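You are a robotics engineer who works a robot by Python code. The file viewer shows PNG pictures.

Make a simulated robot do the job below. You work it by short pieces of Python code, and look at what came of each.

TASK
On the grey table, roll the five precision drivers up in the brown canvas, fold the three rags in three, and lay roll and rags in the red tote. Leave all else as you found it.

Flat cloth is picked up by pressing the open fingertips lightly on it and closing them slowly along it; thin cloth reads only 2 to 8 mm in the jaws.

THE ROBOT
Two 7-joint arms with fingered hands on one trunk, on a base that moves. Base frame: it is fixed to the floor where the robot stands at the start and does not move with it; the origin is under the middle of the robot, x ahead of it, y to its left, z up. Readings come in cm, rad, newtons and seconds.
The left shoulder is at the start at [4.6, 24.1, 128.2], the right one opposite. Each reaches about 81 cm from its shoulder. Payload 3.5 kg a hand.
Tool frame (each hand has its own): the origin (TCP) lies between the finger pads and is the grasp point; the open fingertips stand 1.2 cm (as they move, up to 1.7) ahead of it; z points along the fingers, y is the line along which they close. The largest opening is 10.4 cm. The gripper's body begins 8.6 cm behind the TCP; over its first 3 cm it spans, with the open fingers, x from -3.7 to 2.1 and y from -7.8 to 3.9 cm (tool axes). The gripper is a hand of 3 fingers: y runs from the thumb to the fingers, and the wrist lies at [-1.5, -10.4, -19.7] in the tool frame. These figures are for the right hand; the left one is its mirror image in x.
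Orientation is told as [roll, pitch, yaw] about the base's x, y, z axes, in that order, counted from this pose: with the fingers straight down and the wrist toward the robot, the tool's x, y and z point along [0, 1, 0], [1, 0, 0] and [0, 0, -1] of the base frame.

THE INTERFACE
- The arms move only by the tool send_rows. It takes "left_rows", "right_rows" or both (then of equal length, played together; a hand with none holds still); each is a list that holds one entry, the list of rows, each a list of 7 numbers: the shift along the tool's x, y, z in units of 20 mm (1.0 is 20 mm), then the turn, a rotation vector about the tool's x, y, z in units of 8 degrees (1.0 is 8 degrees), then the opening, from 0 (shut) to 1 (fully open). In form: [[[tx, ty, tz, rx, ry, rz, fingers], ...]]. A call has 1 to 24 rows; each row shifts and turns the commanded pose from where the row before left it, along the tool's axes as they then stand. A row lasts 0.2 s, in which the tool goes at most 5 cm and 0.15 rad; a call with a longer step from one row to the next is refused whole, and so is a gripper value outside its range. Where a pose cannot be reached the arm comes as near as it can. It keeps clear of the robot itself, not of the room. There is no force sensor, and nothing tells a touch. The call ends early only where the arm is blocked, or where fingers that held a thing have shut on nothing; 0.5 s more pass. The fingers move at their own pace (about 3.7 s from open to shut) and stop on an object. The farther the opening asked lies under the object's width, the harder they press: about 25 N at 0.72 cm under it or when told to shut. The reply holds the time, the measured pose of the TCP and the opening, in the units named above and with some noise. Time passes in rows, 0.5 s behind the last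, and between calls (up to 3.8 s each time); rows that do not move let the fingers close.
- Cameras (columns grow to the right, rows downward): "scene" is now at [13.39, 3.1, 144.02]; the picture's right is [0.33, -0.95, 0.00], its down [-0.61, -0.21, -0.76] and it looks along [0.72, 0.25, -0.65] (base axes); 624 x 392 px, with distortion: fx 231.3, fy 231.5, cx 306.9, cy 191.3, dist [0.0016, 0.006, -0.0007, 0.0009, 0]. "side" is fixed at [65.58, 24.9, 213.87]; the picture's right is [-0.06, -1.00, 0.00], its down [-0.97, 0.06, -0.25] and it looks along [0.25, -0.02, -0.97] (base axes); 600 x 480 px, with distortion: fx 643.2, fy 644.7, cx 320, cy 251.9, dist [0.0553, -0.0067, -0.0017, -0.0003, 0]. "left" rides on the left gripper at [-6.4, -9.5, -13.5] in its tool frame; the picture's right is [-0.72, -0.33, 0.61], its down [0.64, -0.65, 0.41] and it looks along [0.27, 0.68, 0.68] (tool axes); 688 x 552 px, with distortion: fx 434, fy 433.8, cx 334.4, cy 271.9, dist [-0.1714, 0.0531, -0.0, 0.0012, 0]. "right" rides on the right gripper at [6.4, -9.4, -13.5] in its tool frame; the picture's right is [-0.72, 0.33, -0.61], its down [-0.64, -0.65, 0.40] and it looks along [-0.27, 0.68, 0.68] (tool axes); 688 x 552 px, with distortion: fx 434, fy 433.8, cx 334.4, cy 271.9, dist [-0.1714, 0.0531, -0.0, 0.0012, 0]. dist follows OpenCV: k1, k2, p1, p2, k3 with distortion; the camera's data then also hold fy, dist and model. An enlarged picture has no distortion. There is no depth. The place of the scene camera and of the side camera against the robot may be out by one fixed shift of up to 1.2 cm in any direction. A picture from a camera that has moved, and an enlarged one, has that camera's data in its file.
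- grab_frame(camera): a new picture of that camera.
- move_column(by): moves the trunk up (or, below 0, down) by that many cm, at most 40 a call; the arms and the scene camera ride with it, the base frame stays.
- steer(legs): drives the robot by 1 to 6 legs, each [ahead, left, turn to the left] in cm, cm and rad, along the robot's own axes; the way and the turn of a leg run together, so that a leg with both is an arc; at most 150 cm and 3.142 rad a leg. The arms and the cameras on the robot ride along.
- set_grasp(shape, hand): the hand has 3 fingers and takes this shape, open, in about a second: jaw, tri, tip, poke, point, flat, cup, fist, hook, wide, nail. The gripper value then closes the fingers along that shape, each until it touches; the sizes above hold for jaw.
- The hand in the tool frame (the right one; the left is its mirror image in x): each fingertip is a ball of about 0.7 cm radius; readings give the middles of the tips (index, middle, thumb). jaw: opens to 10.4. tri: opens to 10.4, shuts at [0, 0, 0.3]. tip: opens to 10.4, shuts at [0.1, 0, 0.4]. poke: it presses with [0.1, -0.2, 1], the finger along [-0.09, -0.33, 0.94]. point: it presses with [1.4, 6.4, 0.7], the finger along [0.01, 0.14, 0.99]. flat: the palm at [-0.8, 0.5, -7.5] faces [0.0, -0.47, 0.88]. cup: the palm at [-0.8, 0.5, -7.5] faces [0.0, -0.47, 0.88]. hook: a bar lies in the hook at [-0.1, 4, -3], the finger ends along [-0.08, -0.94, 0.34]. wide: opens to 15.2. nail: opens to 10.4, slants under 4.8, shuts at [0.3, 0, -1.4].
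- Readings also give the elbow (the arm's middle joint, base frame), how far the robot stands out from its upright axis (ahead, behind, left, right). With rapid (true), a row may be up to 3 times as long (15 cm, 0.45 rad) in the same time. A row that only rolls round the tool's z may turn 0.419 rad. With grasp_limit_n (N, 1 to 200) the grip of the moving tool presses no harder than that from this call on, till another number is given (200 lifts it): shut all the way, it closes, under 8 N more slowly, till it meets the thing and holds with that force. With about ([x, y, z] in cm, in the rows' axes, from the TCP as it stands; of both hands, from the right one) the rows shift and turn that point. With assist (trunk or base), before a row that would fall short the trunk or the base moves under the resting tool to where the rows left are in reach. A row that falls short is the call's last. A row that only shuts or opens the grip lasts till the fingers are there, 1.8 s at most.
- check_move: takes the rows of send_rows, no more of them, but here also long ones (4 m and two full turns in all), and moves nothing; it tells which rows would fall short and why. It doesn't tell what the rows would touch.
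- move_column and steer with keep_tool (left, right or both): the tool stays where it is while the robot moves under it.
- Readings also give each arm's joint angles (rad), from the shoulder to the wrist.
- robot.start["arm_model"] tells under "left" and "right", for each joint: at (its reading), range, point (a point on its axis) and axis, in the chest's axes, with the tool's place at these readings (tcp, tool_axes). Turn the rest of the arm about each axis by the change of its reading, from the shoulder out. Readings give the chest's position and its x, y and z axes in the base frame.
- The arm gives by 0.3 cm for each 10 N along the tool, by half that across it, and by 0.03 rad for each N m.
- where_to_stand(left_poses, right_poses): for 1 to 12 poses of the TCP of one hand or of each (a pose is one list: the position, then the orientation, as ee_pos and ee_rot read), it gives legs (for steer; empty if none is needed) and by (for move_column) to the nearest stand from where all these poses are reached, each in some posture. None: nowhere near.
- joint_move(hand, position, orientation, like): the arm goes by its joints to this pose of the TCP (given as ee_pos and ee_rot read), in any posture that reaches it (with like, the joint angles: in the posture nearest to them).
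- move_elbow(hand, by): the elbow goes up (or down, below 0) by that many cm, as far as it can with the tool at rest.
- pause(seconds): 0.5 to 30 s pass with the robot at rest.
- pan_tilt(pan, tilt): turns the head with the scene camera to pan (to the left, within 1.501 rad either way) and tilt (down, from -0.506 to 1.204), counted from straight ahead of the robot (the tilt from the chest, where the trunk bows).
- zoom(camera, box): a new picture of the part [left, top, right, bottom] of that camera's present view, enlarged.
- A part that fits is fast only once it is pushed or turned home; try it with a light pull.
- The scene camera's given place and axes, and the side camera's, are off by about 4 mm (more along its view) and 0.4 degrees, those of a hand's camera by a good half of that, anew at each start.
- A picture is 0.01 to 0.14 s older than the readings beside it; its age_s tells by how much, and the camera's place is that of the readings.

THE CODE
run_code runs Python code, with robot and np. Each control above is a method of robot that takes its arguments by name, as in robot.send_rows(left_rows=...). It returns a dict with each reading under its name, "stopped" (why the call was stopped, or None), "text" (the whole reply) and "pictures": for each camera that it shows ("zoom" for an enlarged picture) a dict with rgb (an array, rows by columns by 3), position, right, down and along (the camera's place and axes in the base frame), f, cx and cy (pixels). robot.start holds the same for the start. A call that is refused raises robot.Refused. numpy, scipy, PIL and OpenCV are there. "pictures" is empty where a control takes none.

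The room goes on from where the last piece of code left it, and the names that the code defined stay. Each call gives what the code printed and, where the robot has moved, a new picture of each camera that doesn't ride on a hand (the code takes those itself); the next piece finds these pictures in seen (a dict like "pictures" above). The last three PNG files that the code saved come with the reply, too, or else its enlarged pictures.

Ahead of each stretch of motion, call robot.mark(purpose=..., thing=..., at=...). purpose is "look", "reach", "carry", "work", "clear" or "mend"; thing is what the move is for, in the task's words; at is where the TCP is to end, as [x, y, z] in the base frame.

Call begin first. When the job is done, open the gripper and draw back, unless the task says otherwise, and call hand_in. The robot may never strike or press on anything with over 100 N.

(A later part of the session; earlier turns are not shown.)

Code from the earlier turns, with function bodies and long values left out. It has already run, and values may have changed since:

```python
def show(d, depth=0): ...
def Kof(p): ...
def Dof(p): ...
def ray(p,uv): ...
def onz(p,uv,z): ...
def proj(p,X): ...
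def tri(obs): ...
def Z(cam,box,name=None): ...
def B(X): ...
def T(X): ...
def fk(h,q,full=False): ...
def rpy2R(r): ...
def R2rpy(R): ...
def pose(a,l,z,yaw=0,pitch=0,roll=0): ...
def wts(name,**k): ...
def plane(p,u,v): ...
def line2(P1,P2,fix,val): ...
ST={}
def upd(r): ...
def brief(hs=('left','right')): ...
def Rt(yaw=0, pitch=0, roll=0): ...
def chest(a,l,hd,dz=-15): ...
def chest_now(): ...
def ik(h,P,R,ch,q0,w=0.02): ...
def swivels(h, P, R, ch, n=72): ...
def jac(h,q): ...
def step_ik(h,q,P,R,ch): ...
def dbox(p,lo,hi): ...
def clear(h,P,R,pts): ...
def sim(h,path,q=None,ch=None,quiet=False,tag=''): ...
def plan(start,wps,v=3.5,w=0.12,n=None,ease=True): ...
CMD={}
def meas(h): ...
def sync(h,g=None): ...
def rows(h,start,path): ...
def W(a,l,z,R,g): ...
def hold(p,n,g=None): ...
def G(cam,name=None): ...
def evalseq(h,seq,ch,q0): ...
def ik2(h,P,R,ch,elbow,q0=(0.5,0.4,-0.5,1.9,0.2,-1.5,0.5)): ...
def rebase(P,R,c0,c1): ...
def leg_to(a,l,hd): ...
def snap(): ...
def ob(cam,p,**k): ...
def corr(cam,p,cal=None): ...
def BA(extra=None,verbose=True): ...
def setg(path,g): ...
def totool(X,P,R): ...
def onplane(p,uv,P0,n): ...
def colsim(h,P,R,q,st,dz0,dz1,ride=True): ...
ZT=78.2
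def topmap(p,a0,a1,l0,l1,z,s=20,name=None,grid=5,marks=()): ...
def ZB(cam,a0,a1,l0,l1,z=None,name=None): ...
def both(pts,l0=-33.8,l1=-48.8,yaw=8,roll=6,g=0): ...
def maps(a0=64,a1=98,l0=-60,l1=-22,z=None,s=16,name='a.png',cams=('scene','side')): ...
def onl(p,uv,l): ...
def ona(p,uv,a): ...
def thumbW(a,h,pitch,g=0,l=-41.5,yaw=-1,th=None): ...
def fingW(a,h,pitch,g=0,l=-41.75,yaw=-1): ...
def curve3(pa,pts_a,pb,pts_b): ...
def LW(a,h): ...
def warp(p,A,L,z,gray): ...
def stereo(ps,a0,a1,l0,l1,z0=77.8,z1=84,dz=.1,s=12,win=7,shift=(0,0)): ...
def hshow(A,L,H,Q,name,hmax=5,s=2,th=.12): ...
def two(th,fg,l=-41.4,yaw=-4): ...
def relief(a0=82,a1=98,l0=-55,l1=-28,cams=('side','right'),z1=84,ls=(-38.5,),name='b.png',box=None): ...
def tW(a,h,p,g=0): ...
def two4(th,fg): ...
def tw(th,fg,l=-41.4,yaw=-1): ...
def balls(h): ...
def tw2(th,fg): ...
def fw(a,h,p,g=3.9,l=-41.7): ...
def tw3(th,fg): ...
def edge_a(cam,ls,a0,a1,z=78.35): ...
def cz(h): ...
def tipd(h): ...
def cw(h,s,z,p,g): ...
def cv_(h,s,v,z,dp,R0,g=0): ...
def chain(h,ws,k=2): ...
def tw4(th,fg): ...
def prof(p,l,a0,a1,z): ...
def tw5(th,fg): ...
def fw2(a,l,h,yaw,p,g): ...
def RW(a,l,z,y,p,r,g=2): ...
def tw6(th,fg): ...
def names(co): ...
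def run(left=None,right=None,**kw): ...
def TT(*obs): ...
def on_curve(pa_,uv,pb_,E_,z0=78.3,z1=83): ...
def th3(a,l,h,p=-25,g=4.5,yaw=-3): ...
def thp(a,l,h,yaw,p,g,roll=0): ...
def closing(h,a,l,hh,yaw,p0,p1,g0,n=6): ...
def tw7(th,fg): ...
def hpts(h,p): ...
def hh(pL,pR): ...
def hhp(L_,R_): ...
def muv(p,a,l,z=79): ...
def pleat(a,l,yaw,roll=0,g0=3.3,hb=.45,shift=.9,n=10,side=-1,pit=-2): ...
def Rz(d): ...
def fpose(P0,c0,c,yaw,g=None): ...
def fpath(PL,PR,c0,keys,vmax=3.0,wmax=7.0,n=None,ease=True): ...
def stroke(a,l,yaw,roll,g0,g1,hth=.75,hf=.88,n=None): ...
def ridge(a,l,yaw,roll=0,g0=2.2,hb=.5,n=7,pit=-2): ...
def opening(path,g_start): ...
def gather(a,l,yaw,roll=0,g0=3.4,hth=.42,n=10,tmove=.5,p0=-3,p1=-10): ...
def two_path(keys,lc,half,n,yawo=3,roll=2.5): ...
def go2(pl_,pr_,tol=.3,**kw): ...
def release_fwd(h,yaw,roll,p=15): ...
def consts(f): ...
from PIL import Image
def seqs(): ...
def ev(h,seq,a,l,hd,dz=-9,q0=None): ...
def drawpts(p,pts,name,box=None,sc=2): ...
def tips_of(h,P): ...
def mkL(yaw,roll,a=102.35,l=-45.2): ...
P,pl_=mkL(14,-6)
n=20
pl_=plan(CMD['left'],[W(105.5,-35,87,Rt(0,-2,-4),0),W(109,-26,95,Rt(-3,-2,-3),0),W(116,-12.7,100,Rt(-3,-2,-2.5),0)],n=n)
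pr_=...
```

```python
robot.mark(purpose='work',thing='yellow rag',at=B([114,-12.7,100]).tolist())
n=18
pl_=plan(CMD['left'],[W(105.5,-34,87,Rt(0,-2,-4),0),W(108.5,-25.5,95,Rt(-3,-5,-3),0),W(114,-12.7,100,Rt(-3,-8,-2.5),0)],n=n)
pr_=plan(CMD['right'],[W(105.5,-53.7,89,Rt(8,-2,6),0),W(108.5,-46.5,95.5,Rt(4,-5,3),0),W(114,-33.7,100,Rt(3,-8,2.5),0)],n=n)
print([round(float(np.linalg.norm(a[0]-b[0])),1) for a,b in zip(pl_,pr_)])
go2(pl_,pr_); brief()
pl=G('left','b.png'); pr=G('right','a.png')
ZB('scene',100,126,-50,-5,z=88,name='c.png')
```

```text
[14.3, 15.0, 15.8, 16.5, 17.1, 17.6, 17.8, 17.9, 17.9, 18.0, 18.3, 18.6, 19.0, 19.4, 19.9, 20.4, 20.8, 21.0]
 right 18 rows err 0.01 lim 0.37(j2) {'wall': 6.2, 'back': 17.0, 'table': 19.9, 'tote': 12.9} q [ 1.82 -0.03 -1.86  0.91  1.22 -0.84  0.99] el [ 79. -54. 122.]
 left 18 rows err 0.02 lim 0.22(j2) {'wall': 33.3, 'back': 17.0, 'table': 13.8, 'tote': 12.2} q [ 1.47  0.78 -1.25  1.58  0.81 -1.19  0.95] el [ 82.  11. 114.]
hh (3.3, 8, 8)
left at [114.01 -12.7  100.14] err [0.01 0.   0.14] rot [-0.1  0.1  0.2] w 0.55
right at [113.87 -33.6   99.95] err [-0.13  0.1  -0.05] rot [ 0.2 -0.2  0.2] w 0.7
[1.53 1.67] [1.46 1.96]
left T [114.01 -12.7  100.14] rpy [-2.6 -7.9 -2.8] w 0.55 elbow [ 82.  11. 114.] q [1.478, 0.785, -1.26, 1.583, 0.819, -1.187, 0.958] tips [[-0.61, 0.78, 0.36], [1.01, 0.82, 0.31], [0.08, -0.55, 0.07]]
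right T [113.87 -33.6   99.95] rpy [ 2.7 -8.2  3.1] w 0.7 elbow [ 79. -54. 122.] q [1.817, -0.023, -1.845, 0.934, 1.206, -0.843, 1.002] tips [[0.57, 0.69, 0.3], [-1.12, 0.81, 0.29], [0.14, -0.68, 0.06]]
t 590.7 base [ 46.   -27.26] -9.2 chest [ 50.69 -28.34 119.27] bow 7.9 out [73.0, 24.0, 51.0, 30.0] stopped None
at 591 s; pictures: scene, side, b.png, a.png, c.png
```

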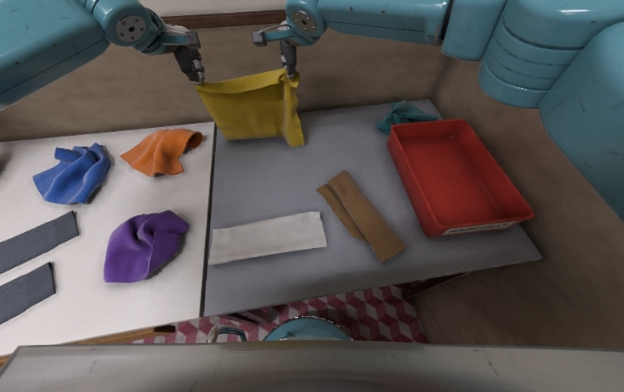

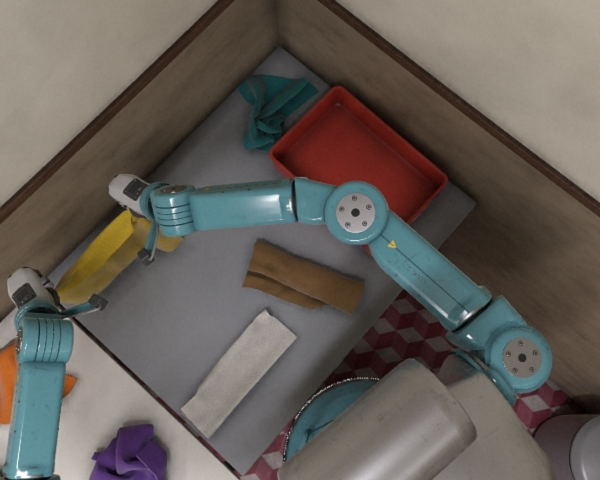

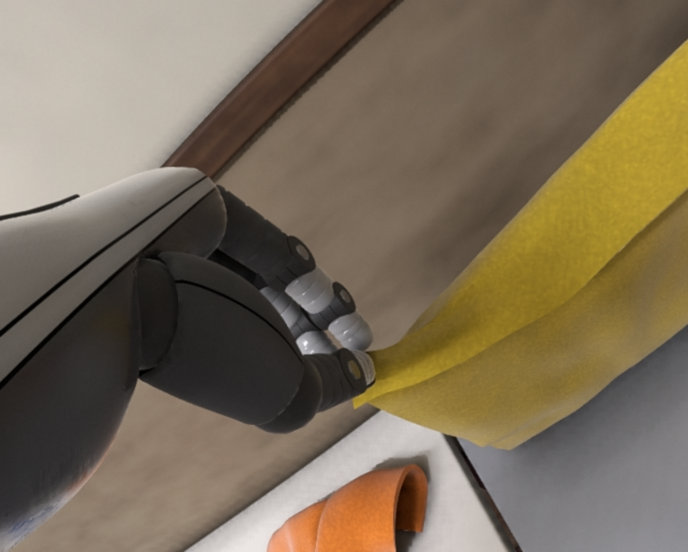

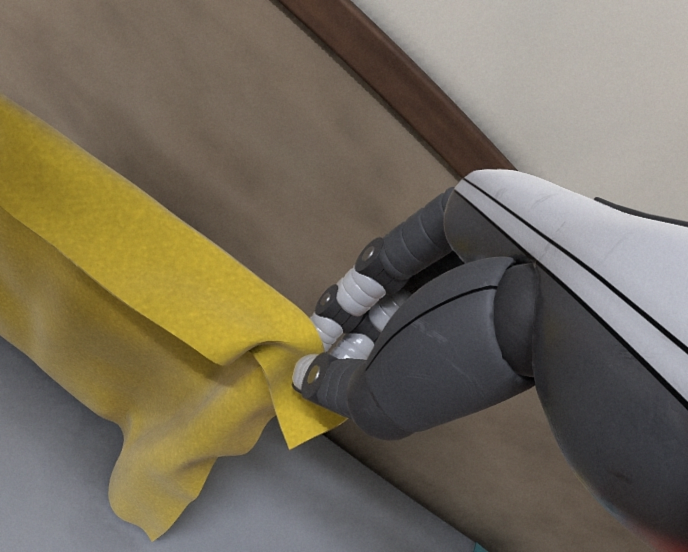

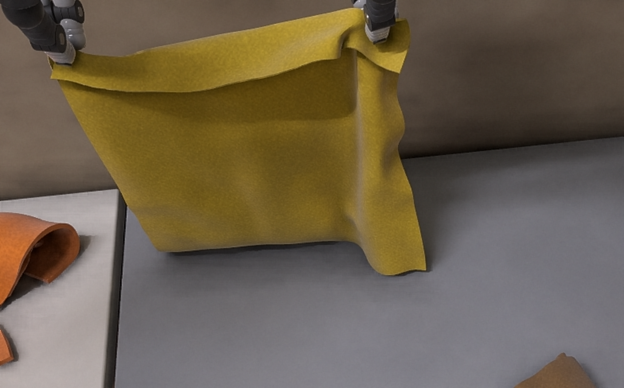

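```python
robot.mark(purpose='work',thing='yellow rag',at=B([93.5,-12.5,79.1]).tolist())
keys=[(109,22,-7),(103,18.5,-5),(98,11,-3),(95,4.5,-2),(93.7,1.6,-2)]
n=15
pl_=plan(CMD['left'],[W(a,-12.5,ZT+h,Rt(-3,p,-2.5),0) for a,h,p in keys],n=n)
pr_=plan(CMD['right'],[W(a,-33.9,ZT+h,Rt(3,p,2.5),0) for a,h,p in keys],n=n)
go2(pl_,pr_); brief()
ZB('scene',86,122,-44,-4,name='c.png')
maps(84,128,-50,-4,s=14,name='m.png')
```

```text
right 15 rows err 0.02 lim 0.41(j2) {'wall': 17.9, 'back': 18.1, 'table': 12.6, 'tote': 19.0} q [ 1.57  0.19 -2.09  1.72  0.54 -1.05  1.84] el [ 78. -60. 113.]
 left 15 rows err 0.01 lim 0.35(j4) {'wall': 64.7, 'back': 18.1, 'table': 12.6, 'tote': 40.8} q [ 0.99  0.99 -1.48  2.13  0.26 -1.19  1.52] el [ 75.  16. 107.]
hh (6.2, 8, 8)
left at [ 93.72 -12.45  79.84] err [0.02 0.05 0.04] rot [0.2 0.1 0.1] w 0.55
right at [ 93.63 -33.84  79.83] err [-0.07  0.06  0.03] rot [ 0.1 -0.2 -0.1] w 0.7
[1.53 1.67] [1.46 1.96]
left T [ 93.72 -12.45  79.84] rpy [-2.3 -1.9 -2.9] w 0.55 elbow [ 75.  16. 107.] q [1.002, 0.988, -1.492, 2.126, 0.265, -1.197, 1.527] tips [[-0.61, 0.78, 0.36], [1.01, 0.82, 0.31], [0.08, -0.55, 0.07]]
right T [ 93.63 -33.84  79.83] rpy [ 2.6 -2.2  2.9] w 0.7 elbow [ 77. -61. 112.] q [1.515, 0.216, -2.03, 1.721, 0.51, -1.086, 1.782] tips [[0.57, 0.69, 0.3], [-1.12, 0.81, 0.29], [0.14, -0.68, 0.06]]
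t 594.7 base [ 46.   -27.26] -9.2 chest [ 50.69 -28.33 119.32] bow 7.9 out [54.0, 24.0, 54.0, 34.0] stopped None
at 595 s; pictures: scene, side, c.png, m.png
```

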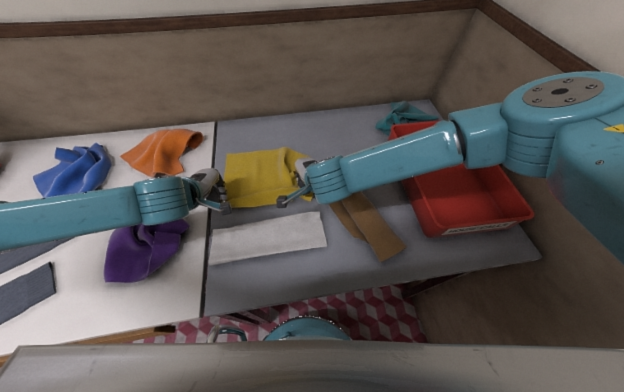

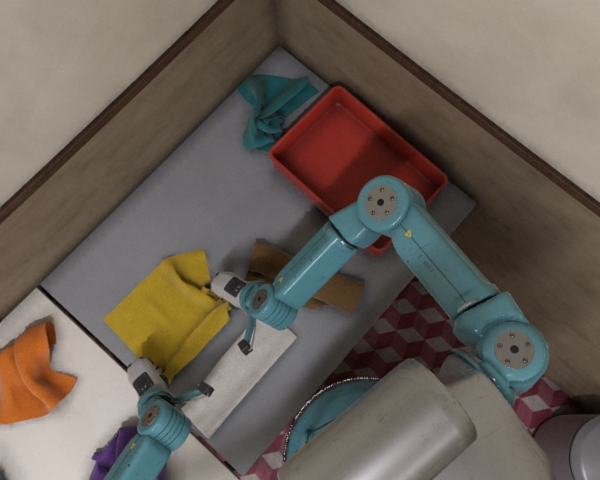

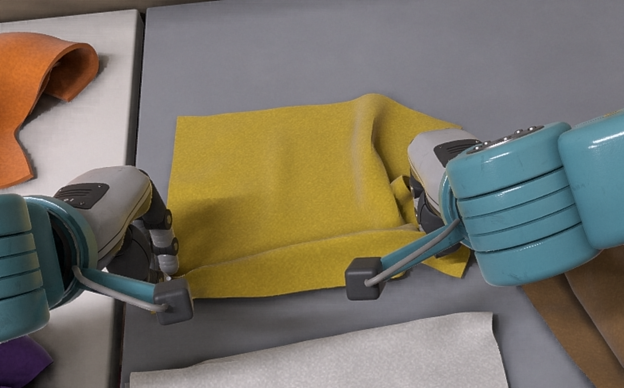

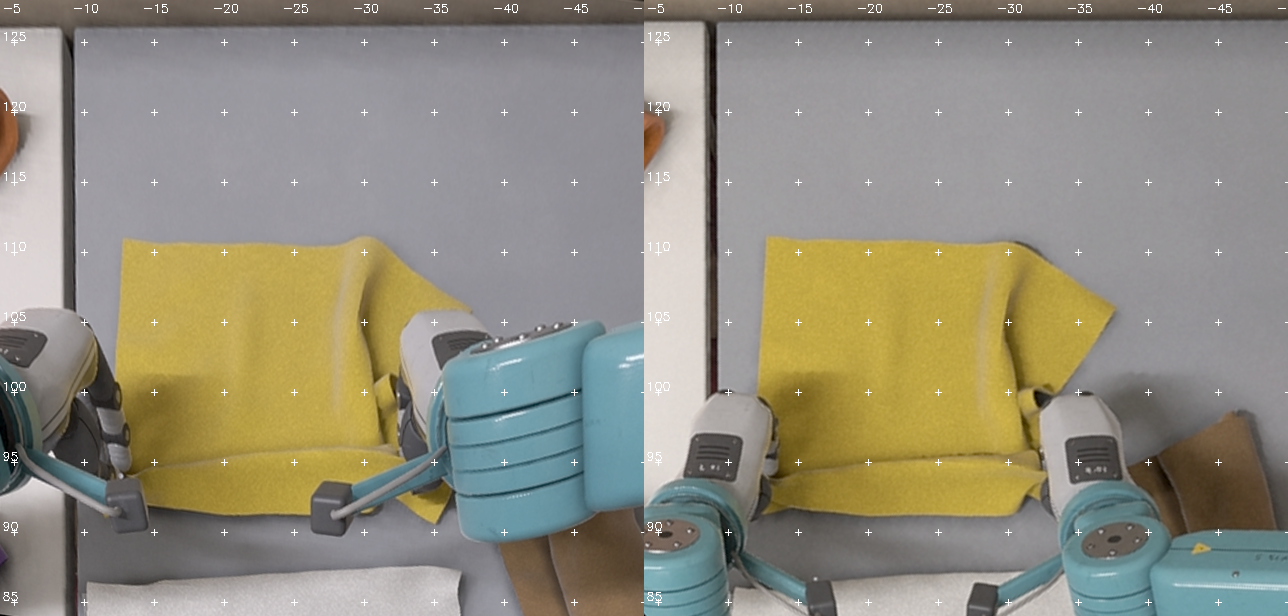

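```python
pl=G('left','b.png'); pr=G('right','a.png')
ZB('side',87,114,-41,-9,name='c.png')
im=Image.open('c.png'); im.resize((im.width*2,im.height*2),Image.LANCZOS).save('c.png')
```

```text
at 595 s; pictures: b.png, a.png, c.png
```

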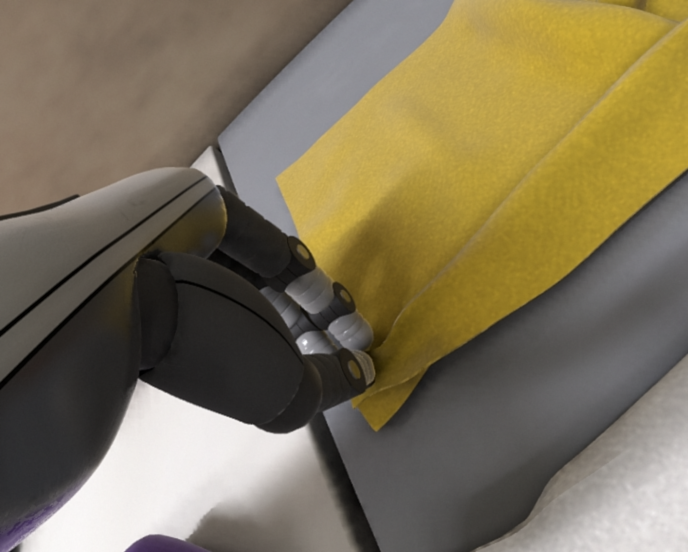

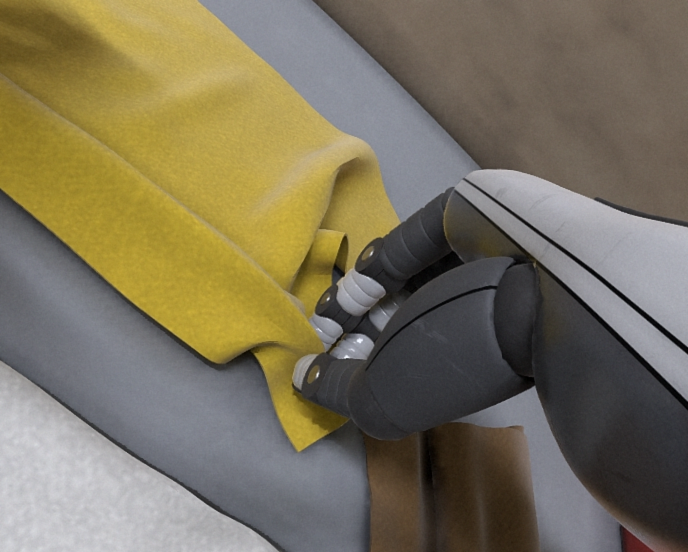

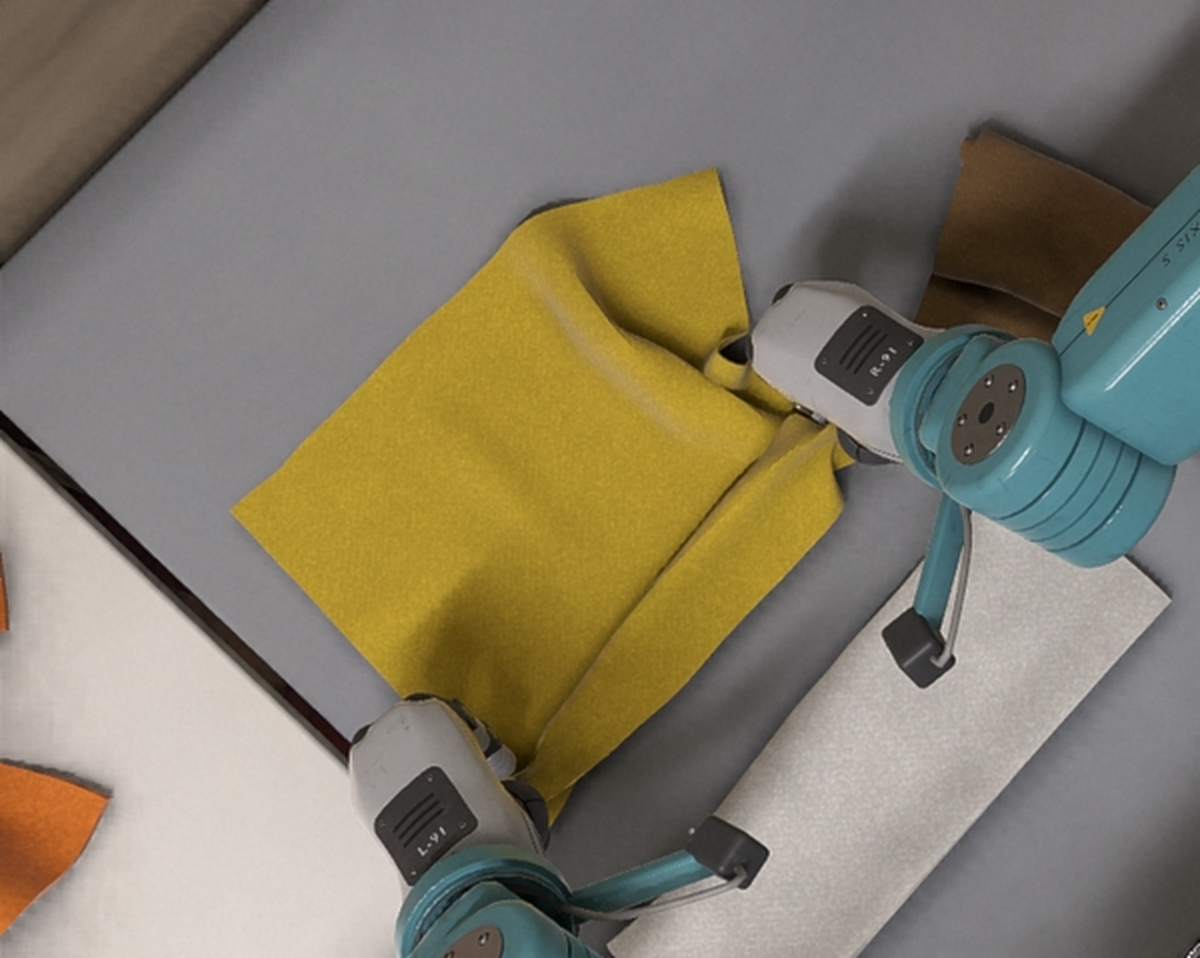

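```python
robot.mark(purpose='work',thing='yellow rag',at=B([102.7,-15.7,81.5]).tolist())
def open_along(h,hz=0.95,g1=3.3,n=7,shift=-1.65):
    P,R,_=CMD[h]; y=R[:,1].copy(); y[2]=0; y/=np.linalg.norm(y)
    P0=np.array([P[0],P[1],ZT+hz])
    out=plan(CMD[h],[(P0,R,0)],n=2,ease=False)
    for i in range(1,n+1):
        out.append((P0+y*shift*i/n,R,0.7+(g1-0.7)*i/n))
    return out
pl_=open_along('left'); pr_=open_along('right',hz=1.05)
n=9
pl_+=hold(pl_[-1],1); pr_+=hold(pr_[-1],1)
pl_+=plan(pl_[-1],[(pl_[-1][0]+[0.3,0,2.6],pl_[-1][1],3.3),W(97,-14,83,Rt(-3,-2,-2.5),3.3),W(101.5,-15,82,Rt(-3,-2,-2.5),3.3)],n=n)
pr_+=plan(pr_[-1],[(pr_[-1][0]+[0.3,0,2.8],pr_[-1][1],3.3),W(97,-35,84,Rt(-3,-2,2.5),3.3),W(103,-35,83,Rt(-12,-2,2.5),3.3)],n=n)
go2(pl_,pr_); brief()
pl=G('left','b.png'); pr=G('right','a.png')
maps(84,118,-46,-6,s=18,name='m.png')
```

```text
right 19 rows err 0.02 lim 0.48(j2) {'wall': 16.9, 'back': 26.9, 'table': 12.0, 'tote': 17.7} q [ 1.55  0.08 -1.93  1.33  0.75 -1.09  1.69] el [ 78. -57. 113.]
 left 19 rows err 0.02 lim 0.30(j4) {'wall': 62.3, 'back': 28.0, 'table': 11.9, 'tote': 38.8} q [ 1.13  0.84 -1.44  1.87  0.45 -1.14  1.37] el [ 78.  12. 107.]
hh (3.2, 8, 8)
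left at [101.49 -15.01  82.08] err [-0.01 -0.01  0.08] rot [0.2 0.1 0.1] w 3.29
right at [102.88 -35.04  83.06] err [-0.12 -0.04  0.06] rot [-0.   0.3  0.3] w 3.33
[4.76 4.84] [4.72 4.78]
left T [101.49 -15.01  82.08] rpy [-2.3 -1.9 -2.9] w 3.29 elbow [ 78.  12. 107.] q [1.129, 0.84, -1.433, 1.871, 0.454, -1.147, 1.367] tips [[-0.59, 2.26, 0.38], [1.09, 2.25, 0.41], [-0.02, -2.46, 0.27]]
right T [102.88 -35.04  83.06] rpy [  2.4  -1.7 -11.7] w 3.33 elbow [ 78. -57. 113.] q [1.546, 0.087, -1.923, 1.335, 0.745, -1.091, 1.677] tips [[0.54, 2.25, 0.38], [-1.11, 2.24, 0.31], [-0.1, -2.43, 0.27]]
t 599.0 base [ 46.   -27.26] -9.2 chest [ 50.65 -28.35 119.38] bow 7.9 out [64.0, 24.0, 51.0, 31.0] stopped None
at 599 s; pictures: scene, side, b.png, a.png, m.png
```

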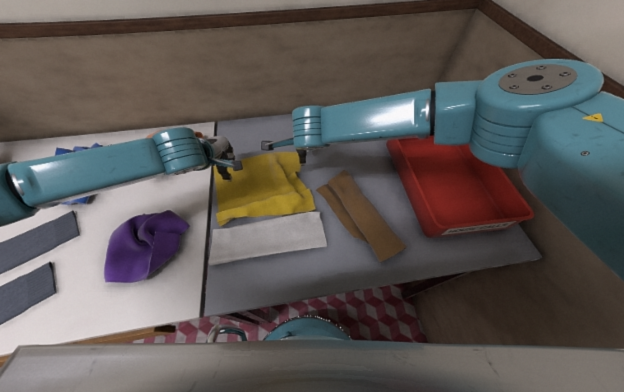

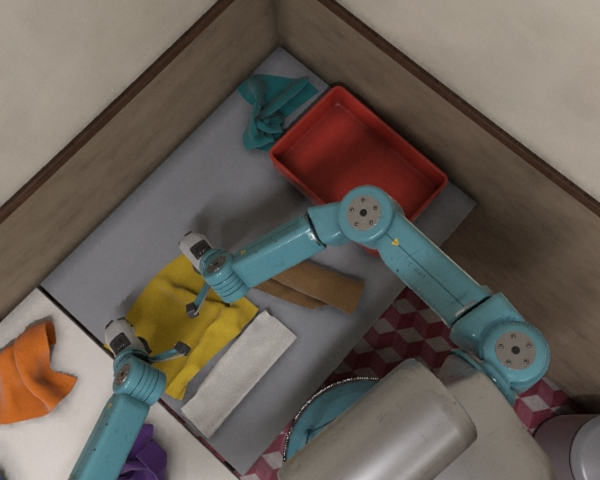

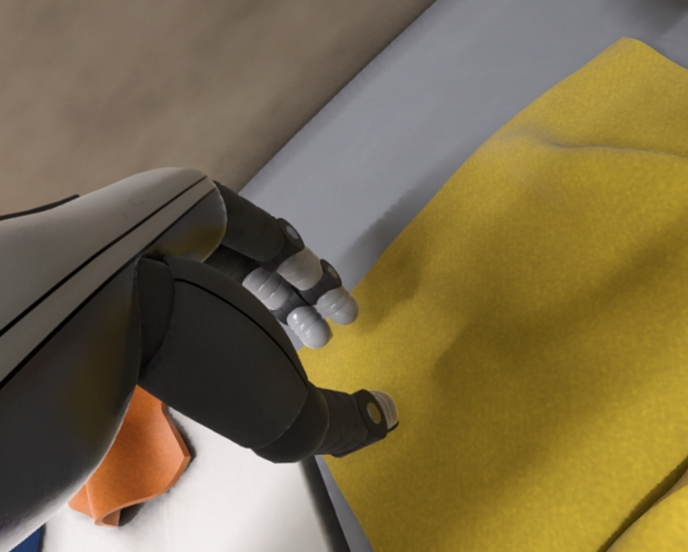

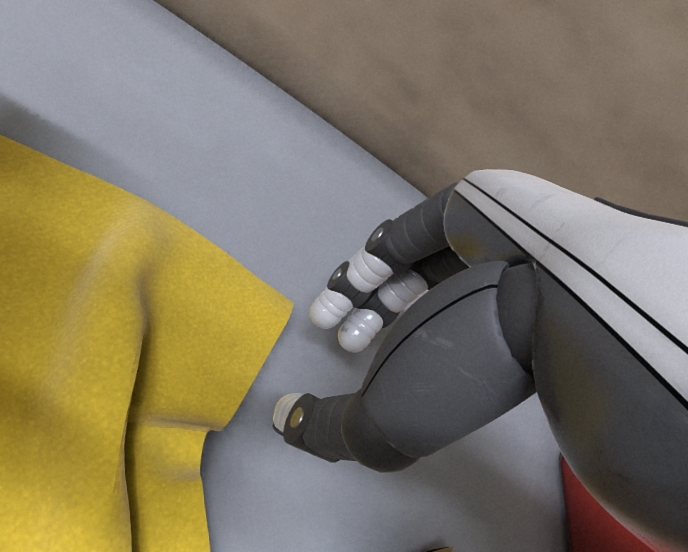

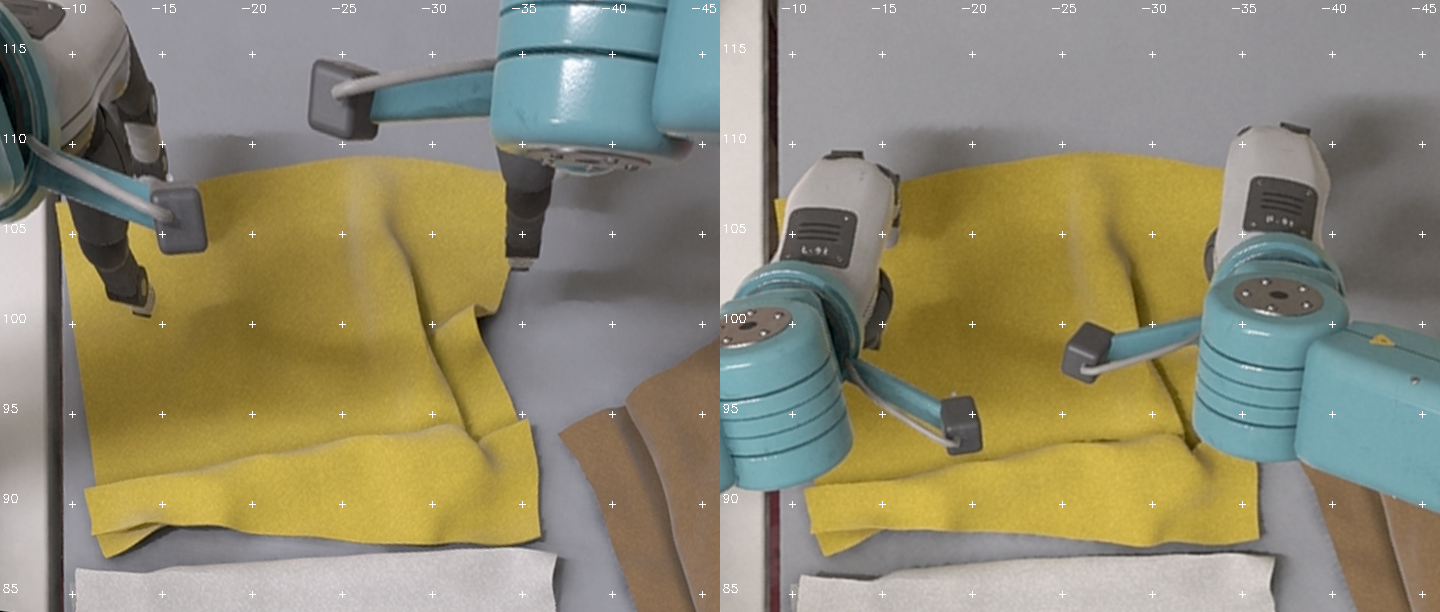

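```python
ps=G('side'); sc=G('scene')
for uv in [(293,303),(222,429),(207,429),(203,475),(210,550),(150,200),(0,135),(143,320),(128,420)]:
    print(uv,np.round(T(onz(pr,uv,ZT+0.25)),1))
print('left cam')
for uv in [(627,37),(520,110),(400,235),(357,285),(325,457),(372,551)]:
    print(uv,np.round(T(onz(pl,uv,ZT+0.2)),1))
z1=ZB('scene',100,112,-16,-4,name='c.png')
```

```text
(293, 303) [108.1 -35.3  78.4]
(222, 429) [100.2 -33.5  78.4]
(207, 429) [100.  -32.9  78.4]
(203, 475) [ 98.1 -33.3  78.4]
(210, 550) [ 95.5 -34.5  78.4]
(150, 200) [109.4 -26.1  78.4]
(0, 135) [108.2 -18.8  78.4]
(143, 320) [103.3 -28.6  78.4]
(128, 420) [ 99.1 -29.7  78.4]
left cam
(627, 37) [107.9 -35.6  78.4]
(520, 110) [109.2 -29.1  78.4]
(400, 235) [108.2 -19.5  78.4]
(357, 285) [107.5 -15.9  78.4]
(325, 457) [100.4 -10.2  78.4]
(372, 551) [ 95.5 -10.7  78.4]
at 599 s; pictures: c.png
```

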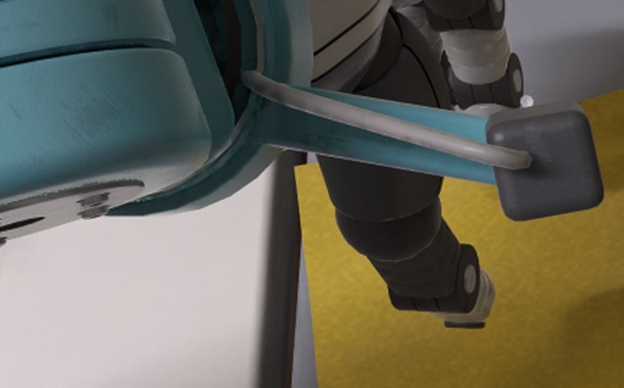

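```python
PL,clL=ridge(98.7,-13.5,7,-2.5,g0=3.3,n=10)
print(PL[0],clL[-1][0])
robot.mark(purpose='work',thing='yellow rag',at=B([107,-34.3,79.05]).tolist())
PR=W(104.7,-32.7,79.05,Rt(-12,-1.5,1),3.3)
pl_=plan(CMD['left'],[(PL[0]+[0.3,-0.2,1.2],PL[1],3.3),PL],n=5)
pr_=plan(CMD['right'],[(PR[0]+[-0.2,-0.3,1.5],PR[1],3.3),PR],n=5)
st=plan(PR,[W(107.0,-34.3,79.05,Rt(9,-1.5,1),3.3)],n=6)
up=plan(st[-1],[W(106.8,-34.5,80.6,Rt(9,-2,2),3.3),W(104,-35,82,Rt(9,-2,2.5),3.3)],n=4)
pr_+=st+up; pl_+=hold(PL,len(pr_)-len(pl_))
go2(pl_,pr_); brief(); print(balls('left'))
pl=G('left','b.png'); pr=G('right','a.png')
maps(84,118,-46,-6,s=18,name='m.png')
```

```text
[ 98.7  -13.5   79.05] [ 98.7  -13.5   79.05]
 right 15 rows err 0.01 lim 0.32(j2) {'wall': 19.8, 'back': 22.1, 'table': 11.9, 'tote': 18.9} q [ 1.54  0.15 -1.95  1.29  0.8  -0.77  1.31] el [ 78. -59. 113.]
 left 15 rows err 0.02 lim 0.58(j4) {'wall': 61.8, 'back': 28.7, 'table': 11.8, 'tote': 38.0} q [ 1.03  0.84 -1.44  1.92  0.31 -1.27  1.59] el [ 77.  13. 105.]
hh (2.6, 8, 8)
left at [ 98.68 -13.51  79.28] err [-0.02 -0.01  0.23] rot [-0.   0.1  0. ] w 3.29
right at [103.88 -35.07  82.08] err [-0.12 -0.07  0.08] rot [-0.4 -0.2 -0.2] w 3.4
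[4.76 4.84] [4.72 4.78]
left T [ 98.68 -13.51  79.28] rpy [-2.5 -1.9  7. ] w 3.29 elbow [ 77.  13. 105.] q [1.028, 0.841, -1.431, 1.929, 0.321, -1.276, 1.578] tips [[-0.59, 2.26, 0.38], [1.09, 2.25, 0.41], [-0.02, -2.46, 0.27]]
right T [103.88 -35.07  82.08] rpy [ 2.1 -2.1  8.8] w 3.4 elbow [ 77. -60. 111.] q [1.47, 0.18, -1.824, 1.302, 0.744, -0.84, 1.236] tips [[0.54, 2.25, 0.38], [-1.11, 2.24, 0.31], [-0.1, -2.43, 0.27]]
t 602.6 base [ 46.   -27.26] -9.2 chest [ 50.66 -28.35 119.27] bow 7.9 out [65.0, 24.0, 51.0, 34.0] stopped None
[[101.01, -13.83, 0.8], [100.8, -12.17, 0.7], [96.26, -13.84, 0.73]]
at 603 s; pictures: scene, side, b.png, a.png, m.png
```

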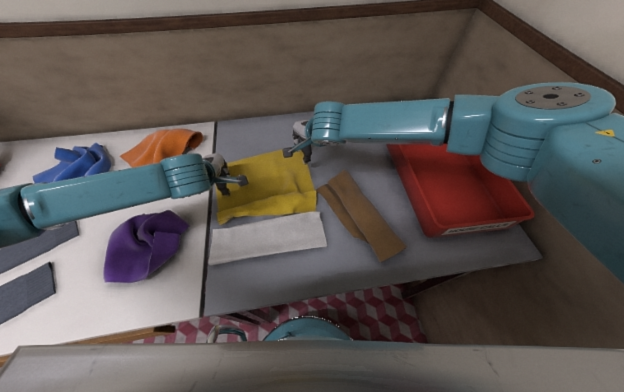

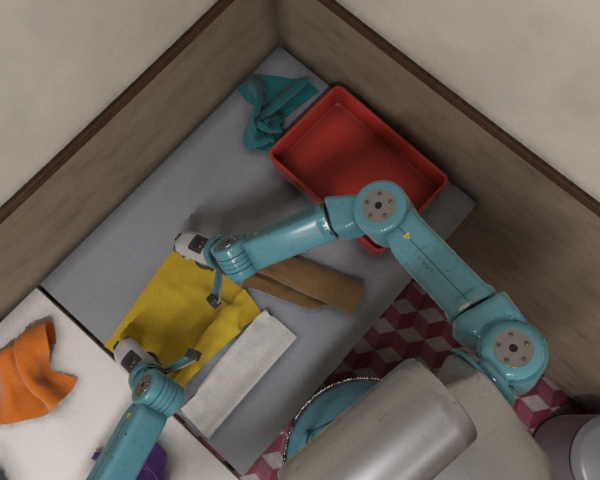

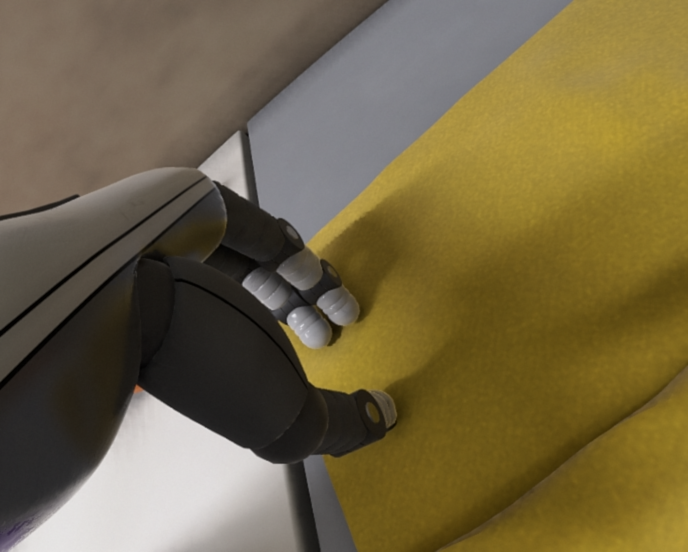

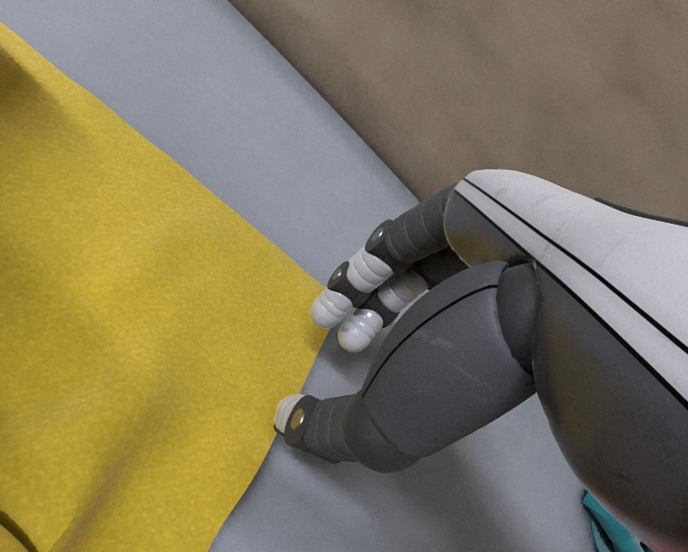

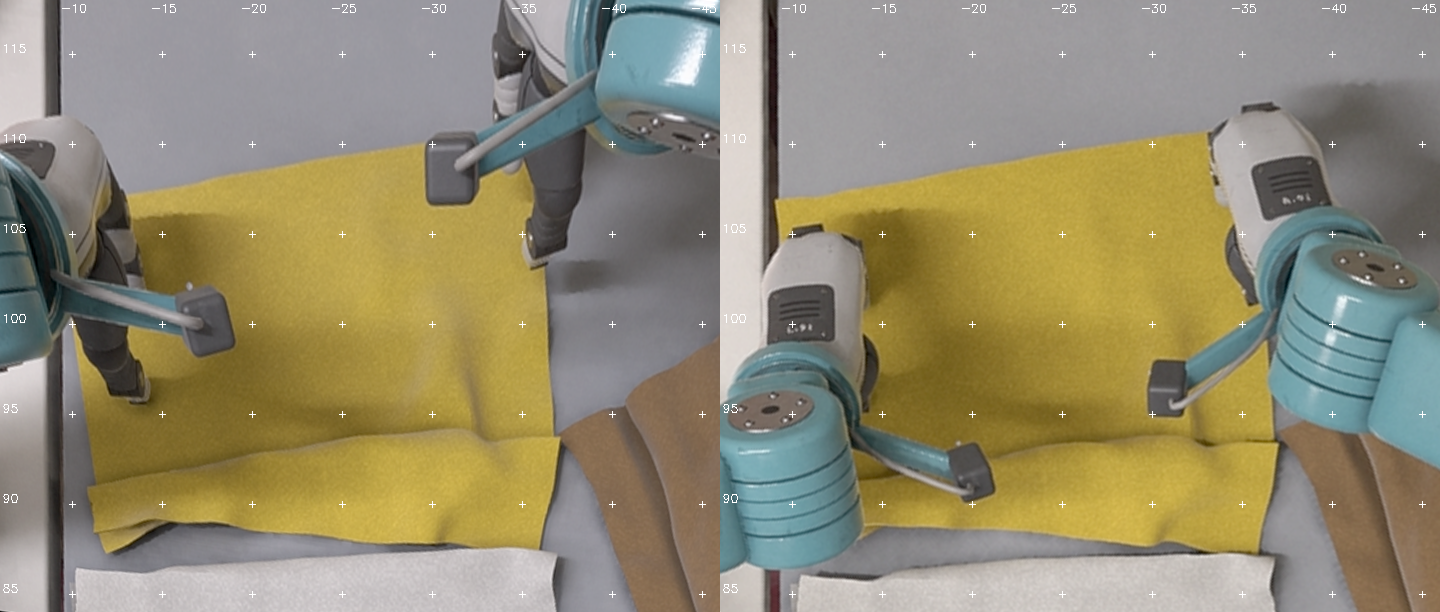

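```python
E=[]
for uv in [(0,22),(150,140),(320,285)]:
    E.append(T(onz(pr,uv,ZT+0.15))); print(uv,np.round(E[-1],2))
for uv in [(326,340),(265,460),(210,548)]:
    print('right edge',uv,np.round(T(onz(pr,uv,ZT+0.15)),2))
for uv in [(575,0),(400,155),(310,243)]:
    E.append(T(onz(pl,uv,ZT+0.15))); print(uv,np.round(E[-1],2))
for uv in [(324,457),(357,551)]:
    print('left edge',uv,np.round(T(onz(pl,uv,ZT+0.15)),2))
E=np.array(E); k=np.polyfit(E[:,1],E[:,0],1); print(k,np.degrees(np.arctan(-k[0])),np.round(E[:,0]-np.polyval(k,E[:,1]),2))
yw=np.degrees(np.arctan(-k[0]))
for l in (-13.4,-33.35):
    print(l,np.polyval(k,l)-8.3/np.cos(np.radians(yw))+0.1)
```

```text
(0, 22) [106.99 -12.42  78.35]
(150, 140) [108.91 -21.91  78.35]
(320, 285) [110.56 -33.92  78.35]
right edge (326, 340) [107.98 -36.02  78.35]
right edge (265, 460) [100.75 -36.75  78.35]
right edge (210, 548) [ 96.66 -36.8   78.35]
(575, 0) [110.2  -31.34  78.35]
(400, 155) [108.28 -19.28  78.35]
(310, 243) [106.81 -12.67  78.35]
left edge (324, 457) [ 95.56 -10.75  78.35]
left edge (357, 551) [ 91.8  -11.27  78.35]
[ -0.17 104.87] 9.729257506489642 [-0.01  0.29 -0.12 -0.04  0.11 -0.23]
-13.4 98.84405678513957
-33.35 102.26465856898645
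at 603 s; pictures: none, as the robot has not moved
```

```python
PR,clR=ridge(102.1,-33.45,9,2.5,g0=3.3,n=10)
robot.mark(purpose='reach',thing='yellow rag',at=B(PR[0]).tolist())
pr_=plan(CMD['right'],[(PR[0]+[0.2,-0.1,1.0],PR[1],3.3),PR],n=5)
pl_=hold(PL,5)
pl_+=clL+hold(clL[-1],1); pr_+=clR+hold(clR[-1],1)
pl_+=plan(pl_[-1],[(pl_[-1][0]+[0,0,2.2],pl_[-1][1],0)],n=3)
pr_+=plan(pr_[-1],[(pr_[-1][0]+[0,0,2.2],pr_[-1][1],0)],n=3)
go2(pl_,pr_,grasp_limit_n=8); brief()
pl=G('left','b.png'); pr=G('right','a.png')
```

```text
right 19 rows err 0.02 lim 0.55(j2) {'wall': 19.3, 'back': 25.6, 'table': 11.8, 'tote': 16.9} q [ 1.45  0.17 -1.83  1.35  0.69 -0.88  1.3 ] el [ 77. -59. 110.]
 left 19 rows err 0.01 lim 0.54(j4) {'wall': 62.1, 'back': 31.1, 'table': 11.8, 'tote': 38.0} q [ 1.06  0.86 -1.42  1.97  0.36 -1.31  1.56] el [ 77.  13. 106.]
hh (4.4, 8, 8)
STOPPED stopped in row 19 (left hand): the held thing left the tool; the commanded pose is now the measured one
clock: 608.6
left_ee_pos: [79.33, 60.29, 81.35]
left_ee_rot: [-0.042, -0.035, 0.906]
left_grip_width: 0.0
left_shape: jaw
left_fingertips: [[-0.63, 0.55, 0.43], [1.1, 0.65, 0.46], [0.07, -0.55, 0.34]]
left_joint angles: [1.073, 0.86, -1.435, 1.972, 0.363, -1.311, 1.571]
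left_elbow: [45.5, 63.9, 106.4]
right_ee_pos: [95.77, 48.51, 81.33]
right_ee_rot: [0.045, -0.037, 0.939]
right_grip_width: 0.93
right_shape: jaw
right_fingertips: [[0.47, 0.93, 0.26], [-1.05, 0.95, 0.26], [0.03, -0.39, -0.01]]
right_joint angles: [1.445, 0.171, -1.831, 1.358, 0.681, -0.878, 1.316]
right_elbow: [96.4, 12.5, 110.5]
left joints allow a turn about the tool's z of: [1.047, -1.92]
right joints allow a turn about the tool's z of: [1.396, -0.524]
trunk travel left (down, up): [-28.8, 46.6]
robot x, y, heading: [51.8, 13.25, 0.624]
stands out: [62.0, 24.0, 52.0, 33.0]
chest position: [55.85, 15.78, 119.37]
chest axes: [[0.8031, 0.5798, -0.1374], [-0.5854, 0.8107, 0.0], [0.1114, 0.0804, 0.9905]]
head pan, tilt: [0.0, 1.0]
stopped in row 19 (left hand): the held thing left the tool; the commanded pose is now the measured one
[1.31 1.59] [1.42 1.74]
left T [ 98.73 -13.46  81.35] rpy [-2.4 -2.   6.9] w 0.0 elbow [ 77.  13. 106.] q [1.073, 0.86, -1.435, 1.972, 0.363, -1.311, 1.571] tips [[-0.63, 0.55, 0.43], [1.1, 0.65, 0.46], [0.07, -0.55, 0.34]]
right T [102.02 -33.42  81.33] rpy [ 2.6 -2.1  8.8] w 0.93 elbow [ 77. -59. 110.] q [1.445, 0.171, -1.831, 1.358, 0.681, -0.878, 1.316] tips [[0.47, 0.93, 0.26], [-1.05, 0.95, 0.26], [0.03, -0.39, -0.01]]
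t 608.6 base [ 46.   -27.26] -9.2 chest [ 50.65 -28.33 119.37] bow 7.9 out [62.0, 24.0, 52.0, 33.0] stopped stopped in row 19 (left hand): the held thing left the tool; the commanded pose is now the measured one
at 609 s; pictures: scene, side, b.png, a.png
```

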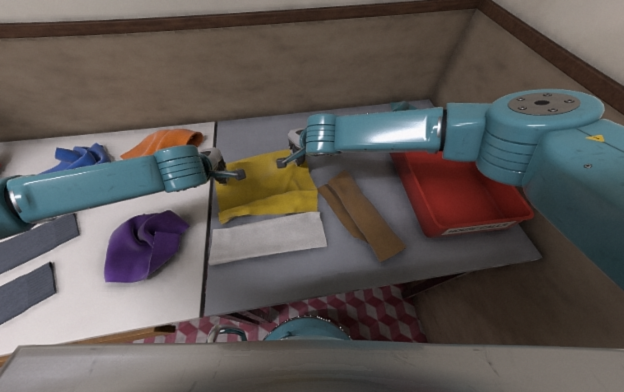

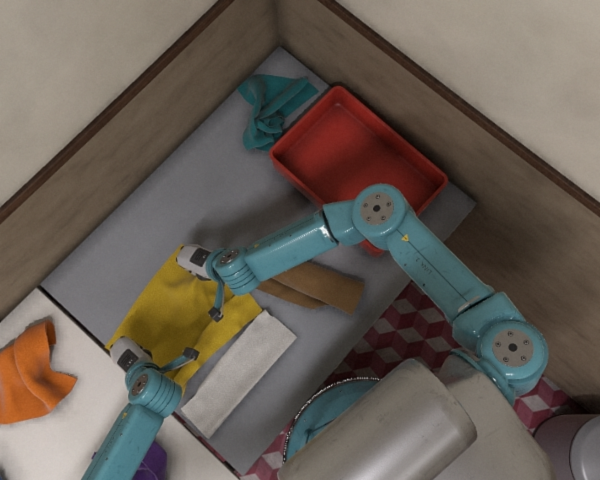

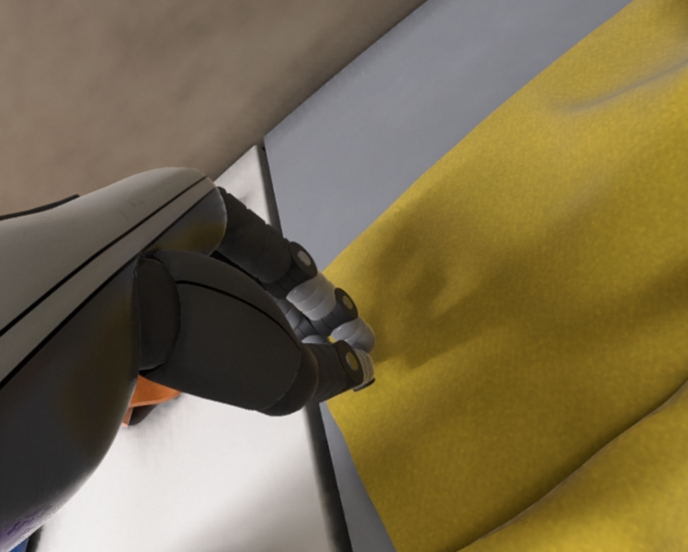

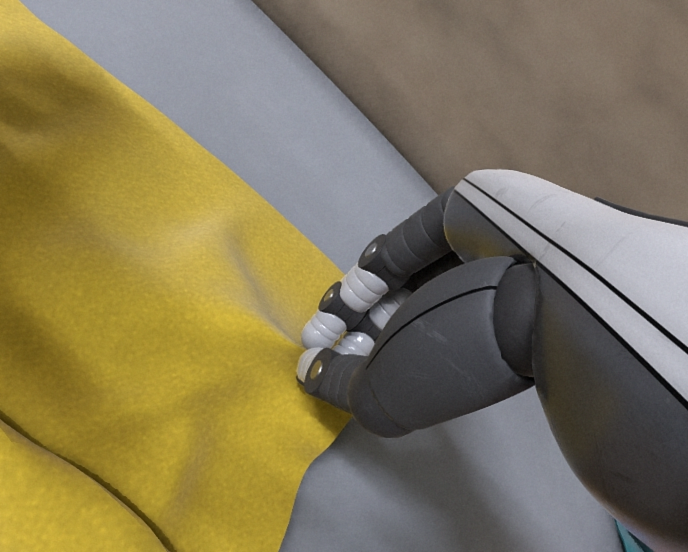

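```python
upd(ST) if False else None
sync('left',0); sync('right',0)
print(CMD['left'][0],CMD['right'][0])
for uv in [(630,0),(470,135),(330,265)]:
    print('far',uv,np.round(T(onz(pl,uv,ZT+0.15)),2))
for uv in [(328,405),(350,445),(395,551)]:
    print('left edge',uv,np.round(T(onz(pl,uv,ZT+0.15)),2))
for uv in [(25,0),(160,110),(335,262)]:
    print('far R',uv,np.round(T(onz(pr,uv,ZT+0.15)),2))
Z('right',[230,250,400,480],'a.png')
maps(84,118,-46,-6,s=18,name='m.png')
```

```text
[ 98.73 -13.46  81.35] [102.02 -33.42  81.33]
far (630, 0) [110.16 -34.12  78.35]
far (470, 135) [108.75 -22.92  78.35]
far (330, 265) [106.71 -12.39  78.35]
left edge (328, 405) [ 98.8  -10.14  78.35]
left edge (350, 445) [ 96.47 -10.8   78.35]
left edge (395, 551) [ 91.73 -11.57  78.35]
far R (25, 0) [106.89 -10.05  78.35]
far R (160, 110) [108.49 -19.17  78.35]
far R (335, 262) [110.13 -31.95  78.35]
at 611 s; pictures: a.png, m.png
```

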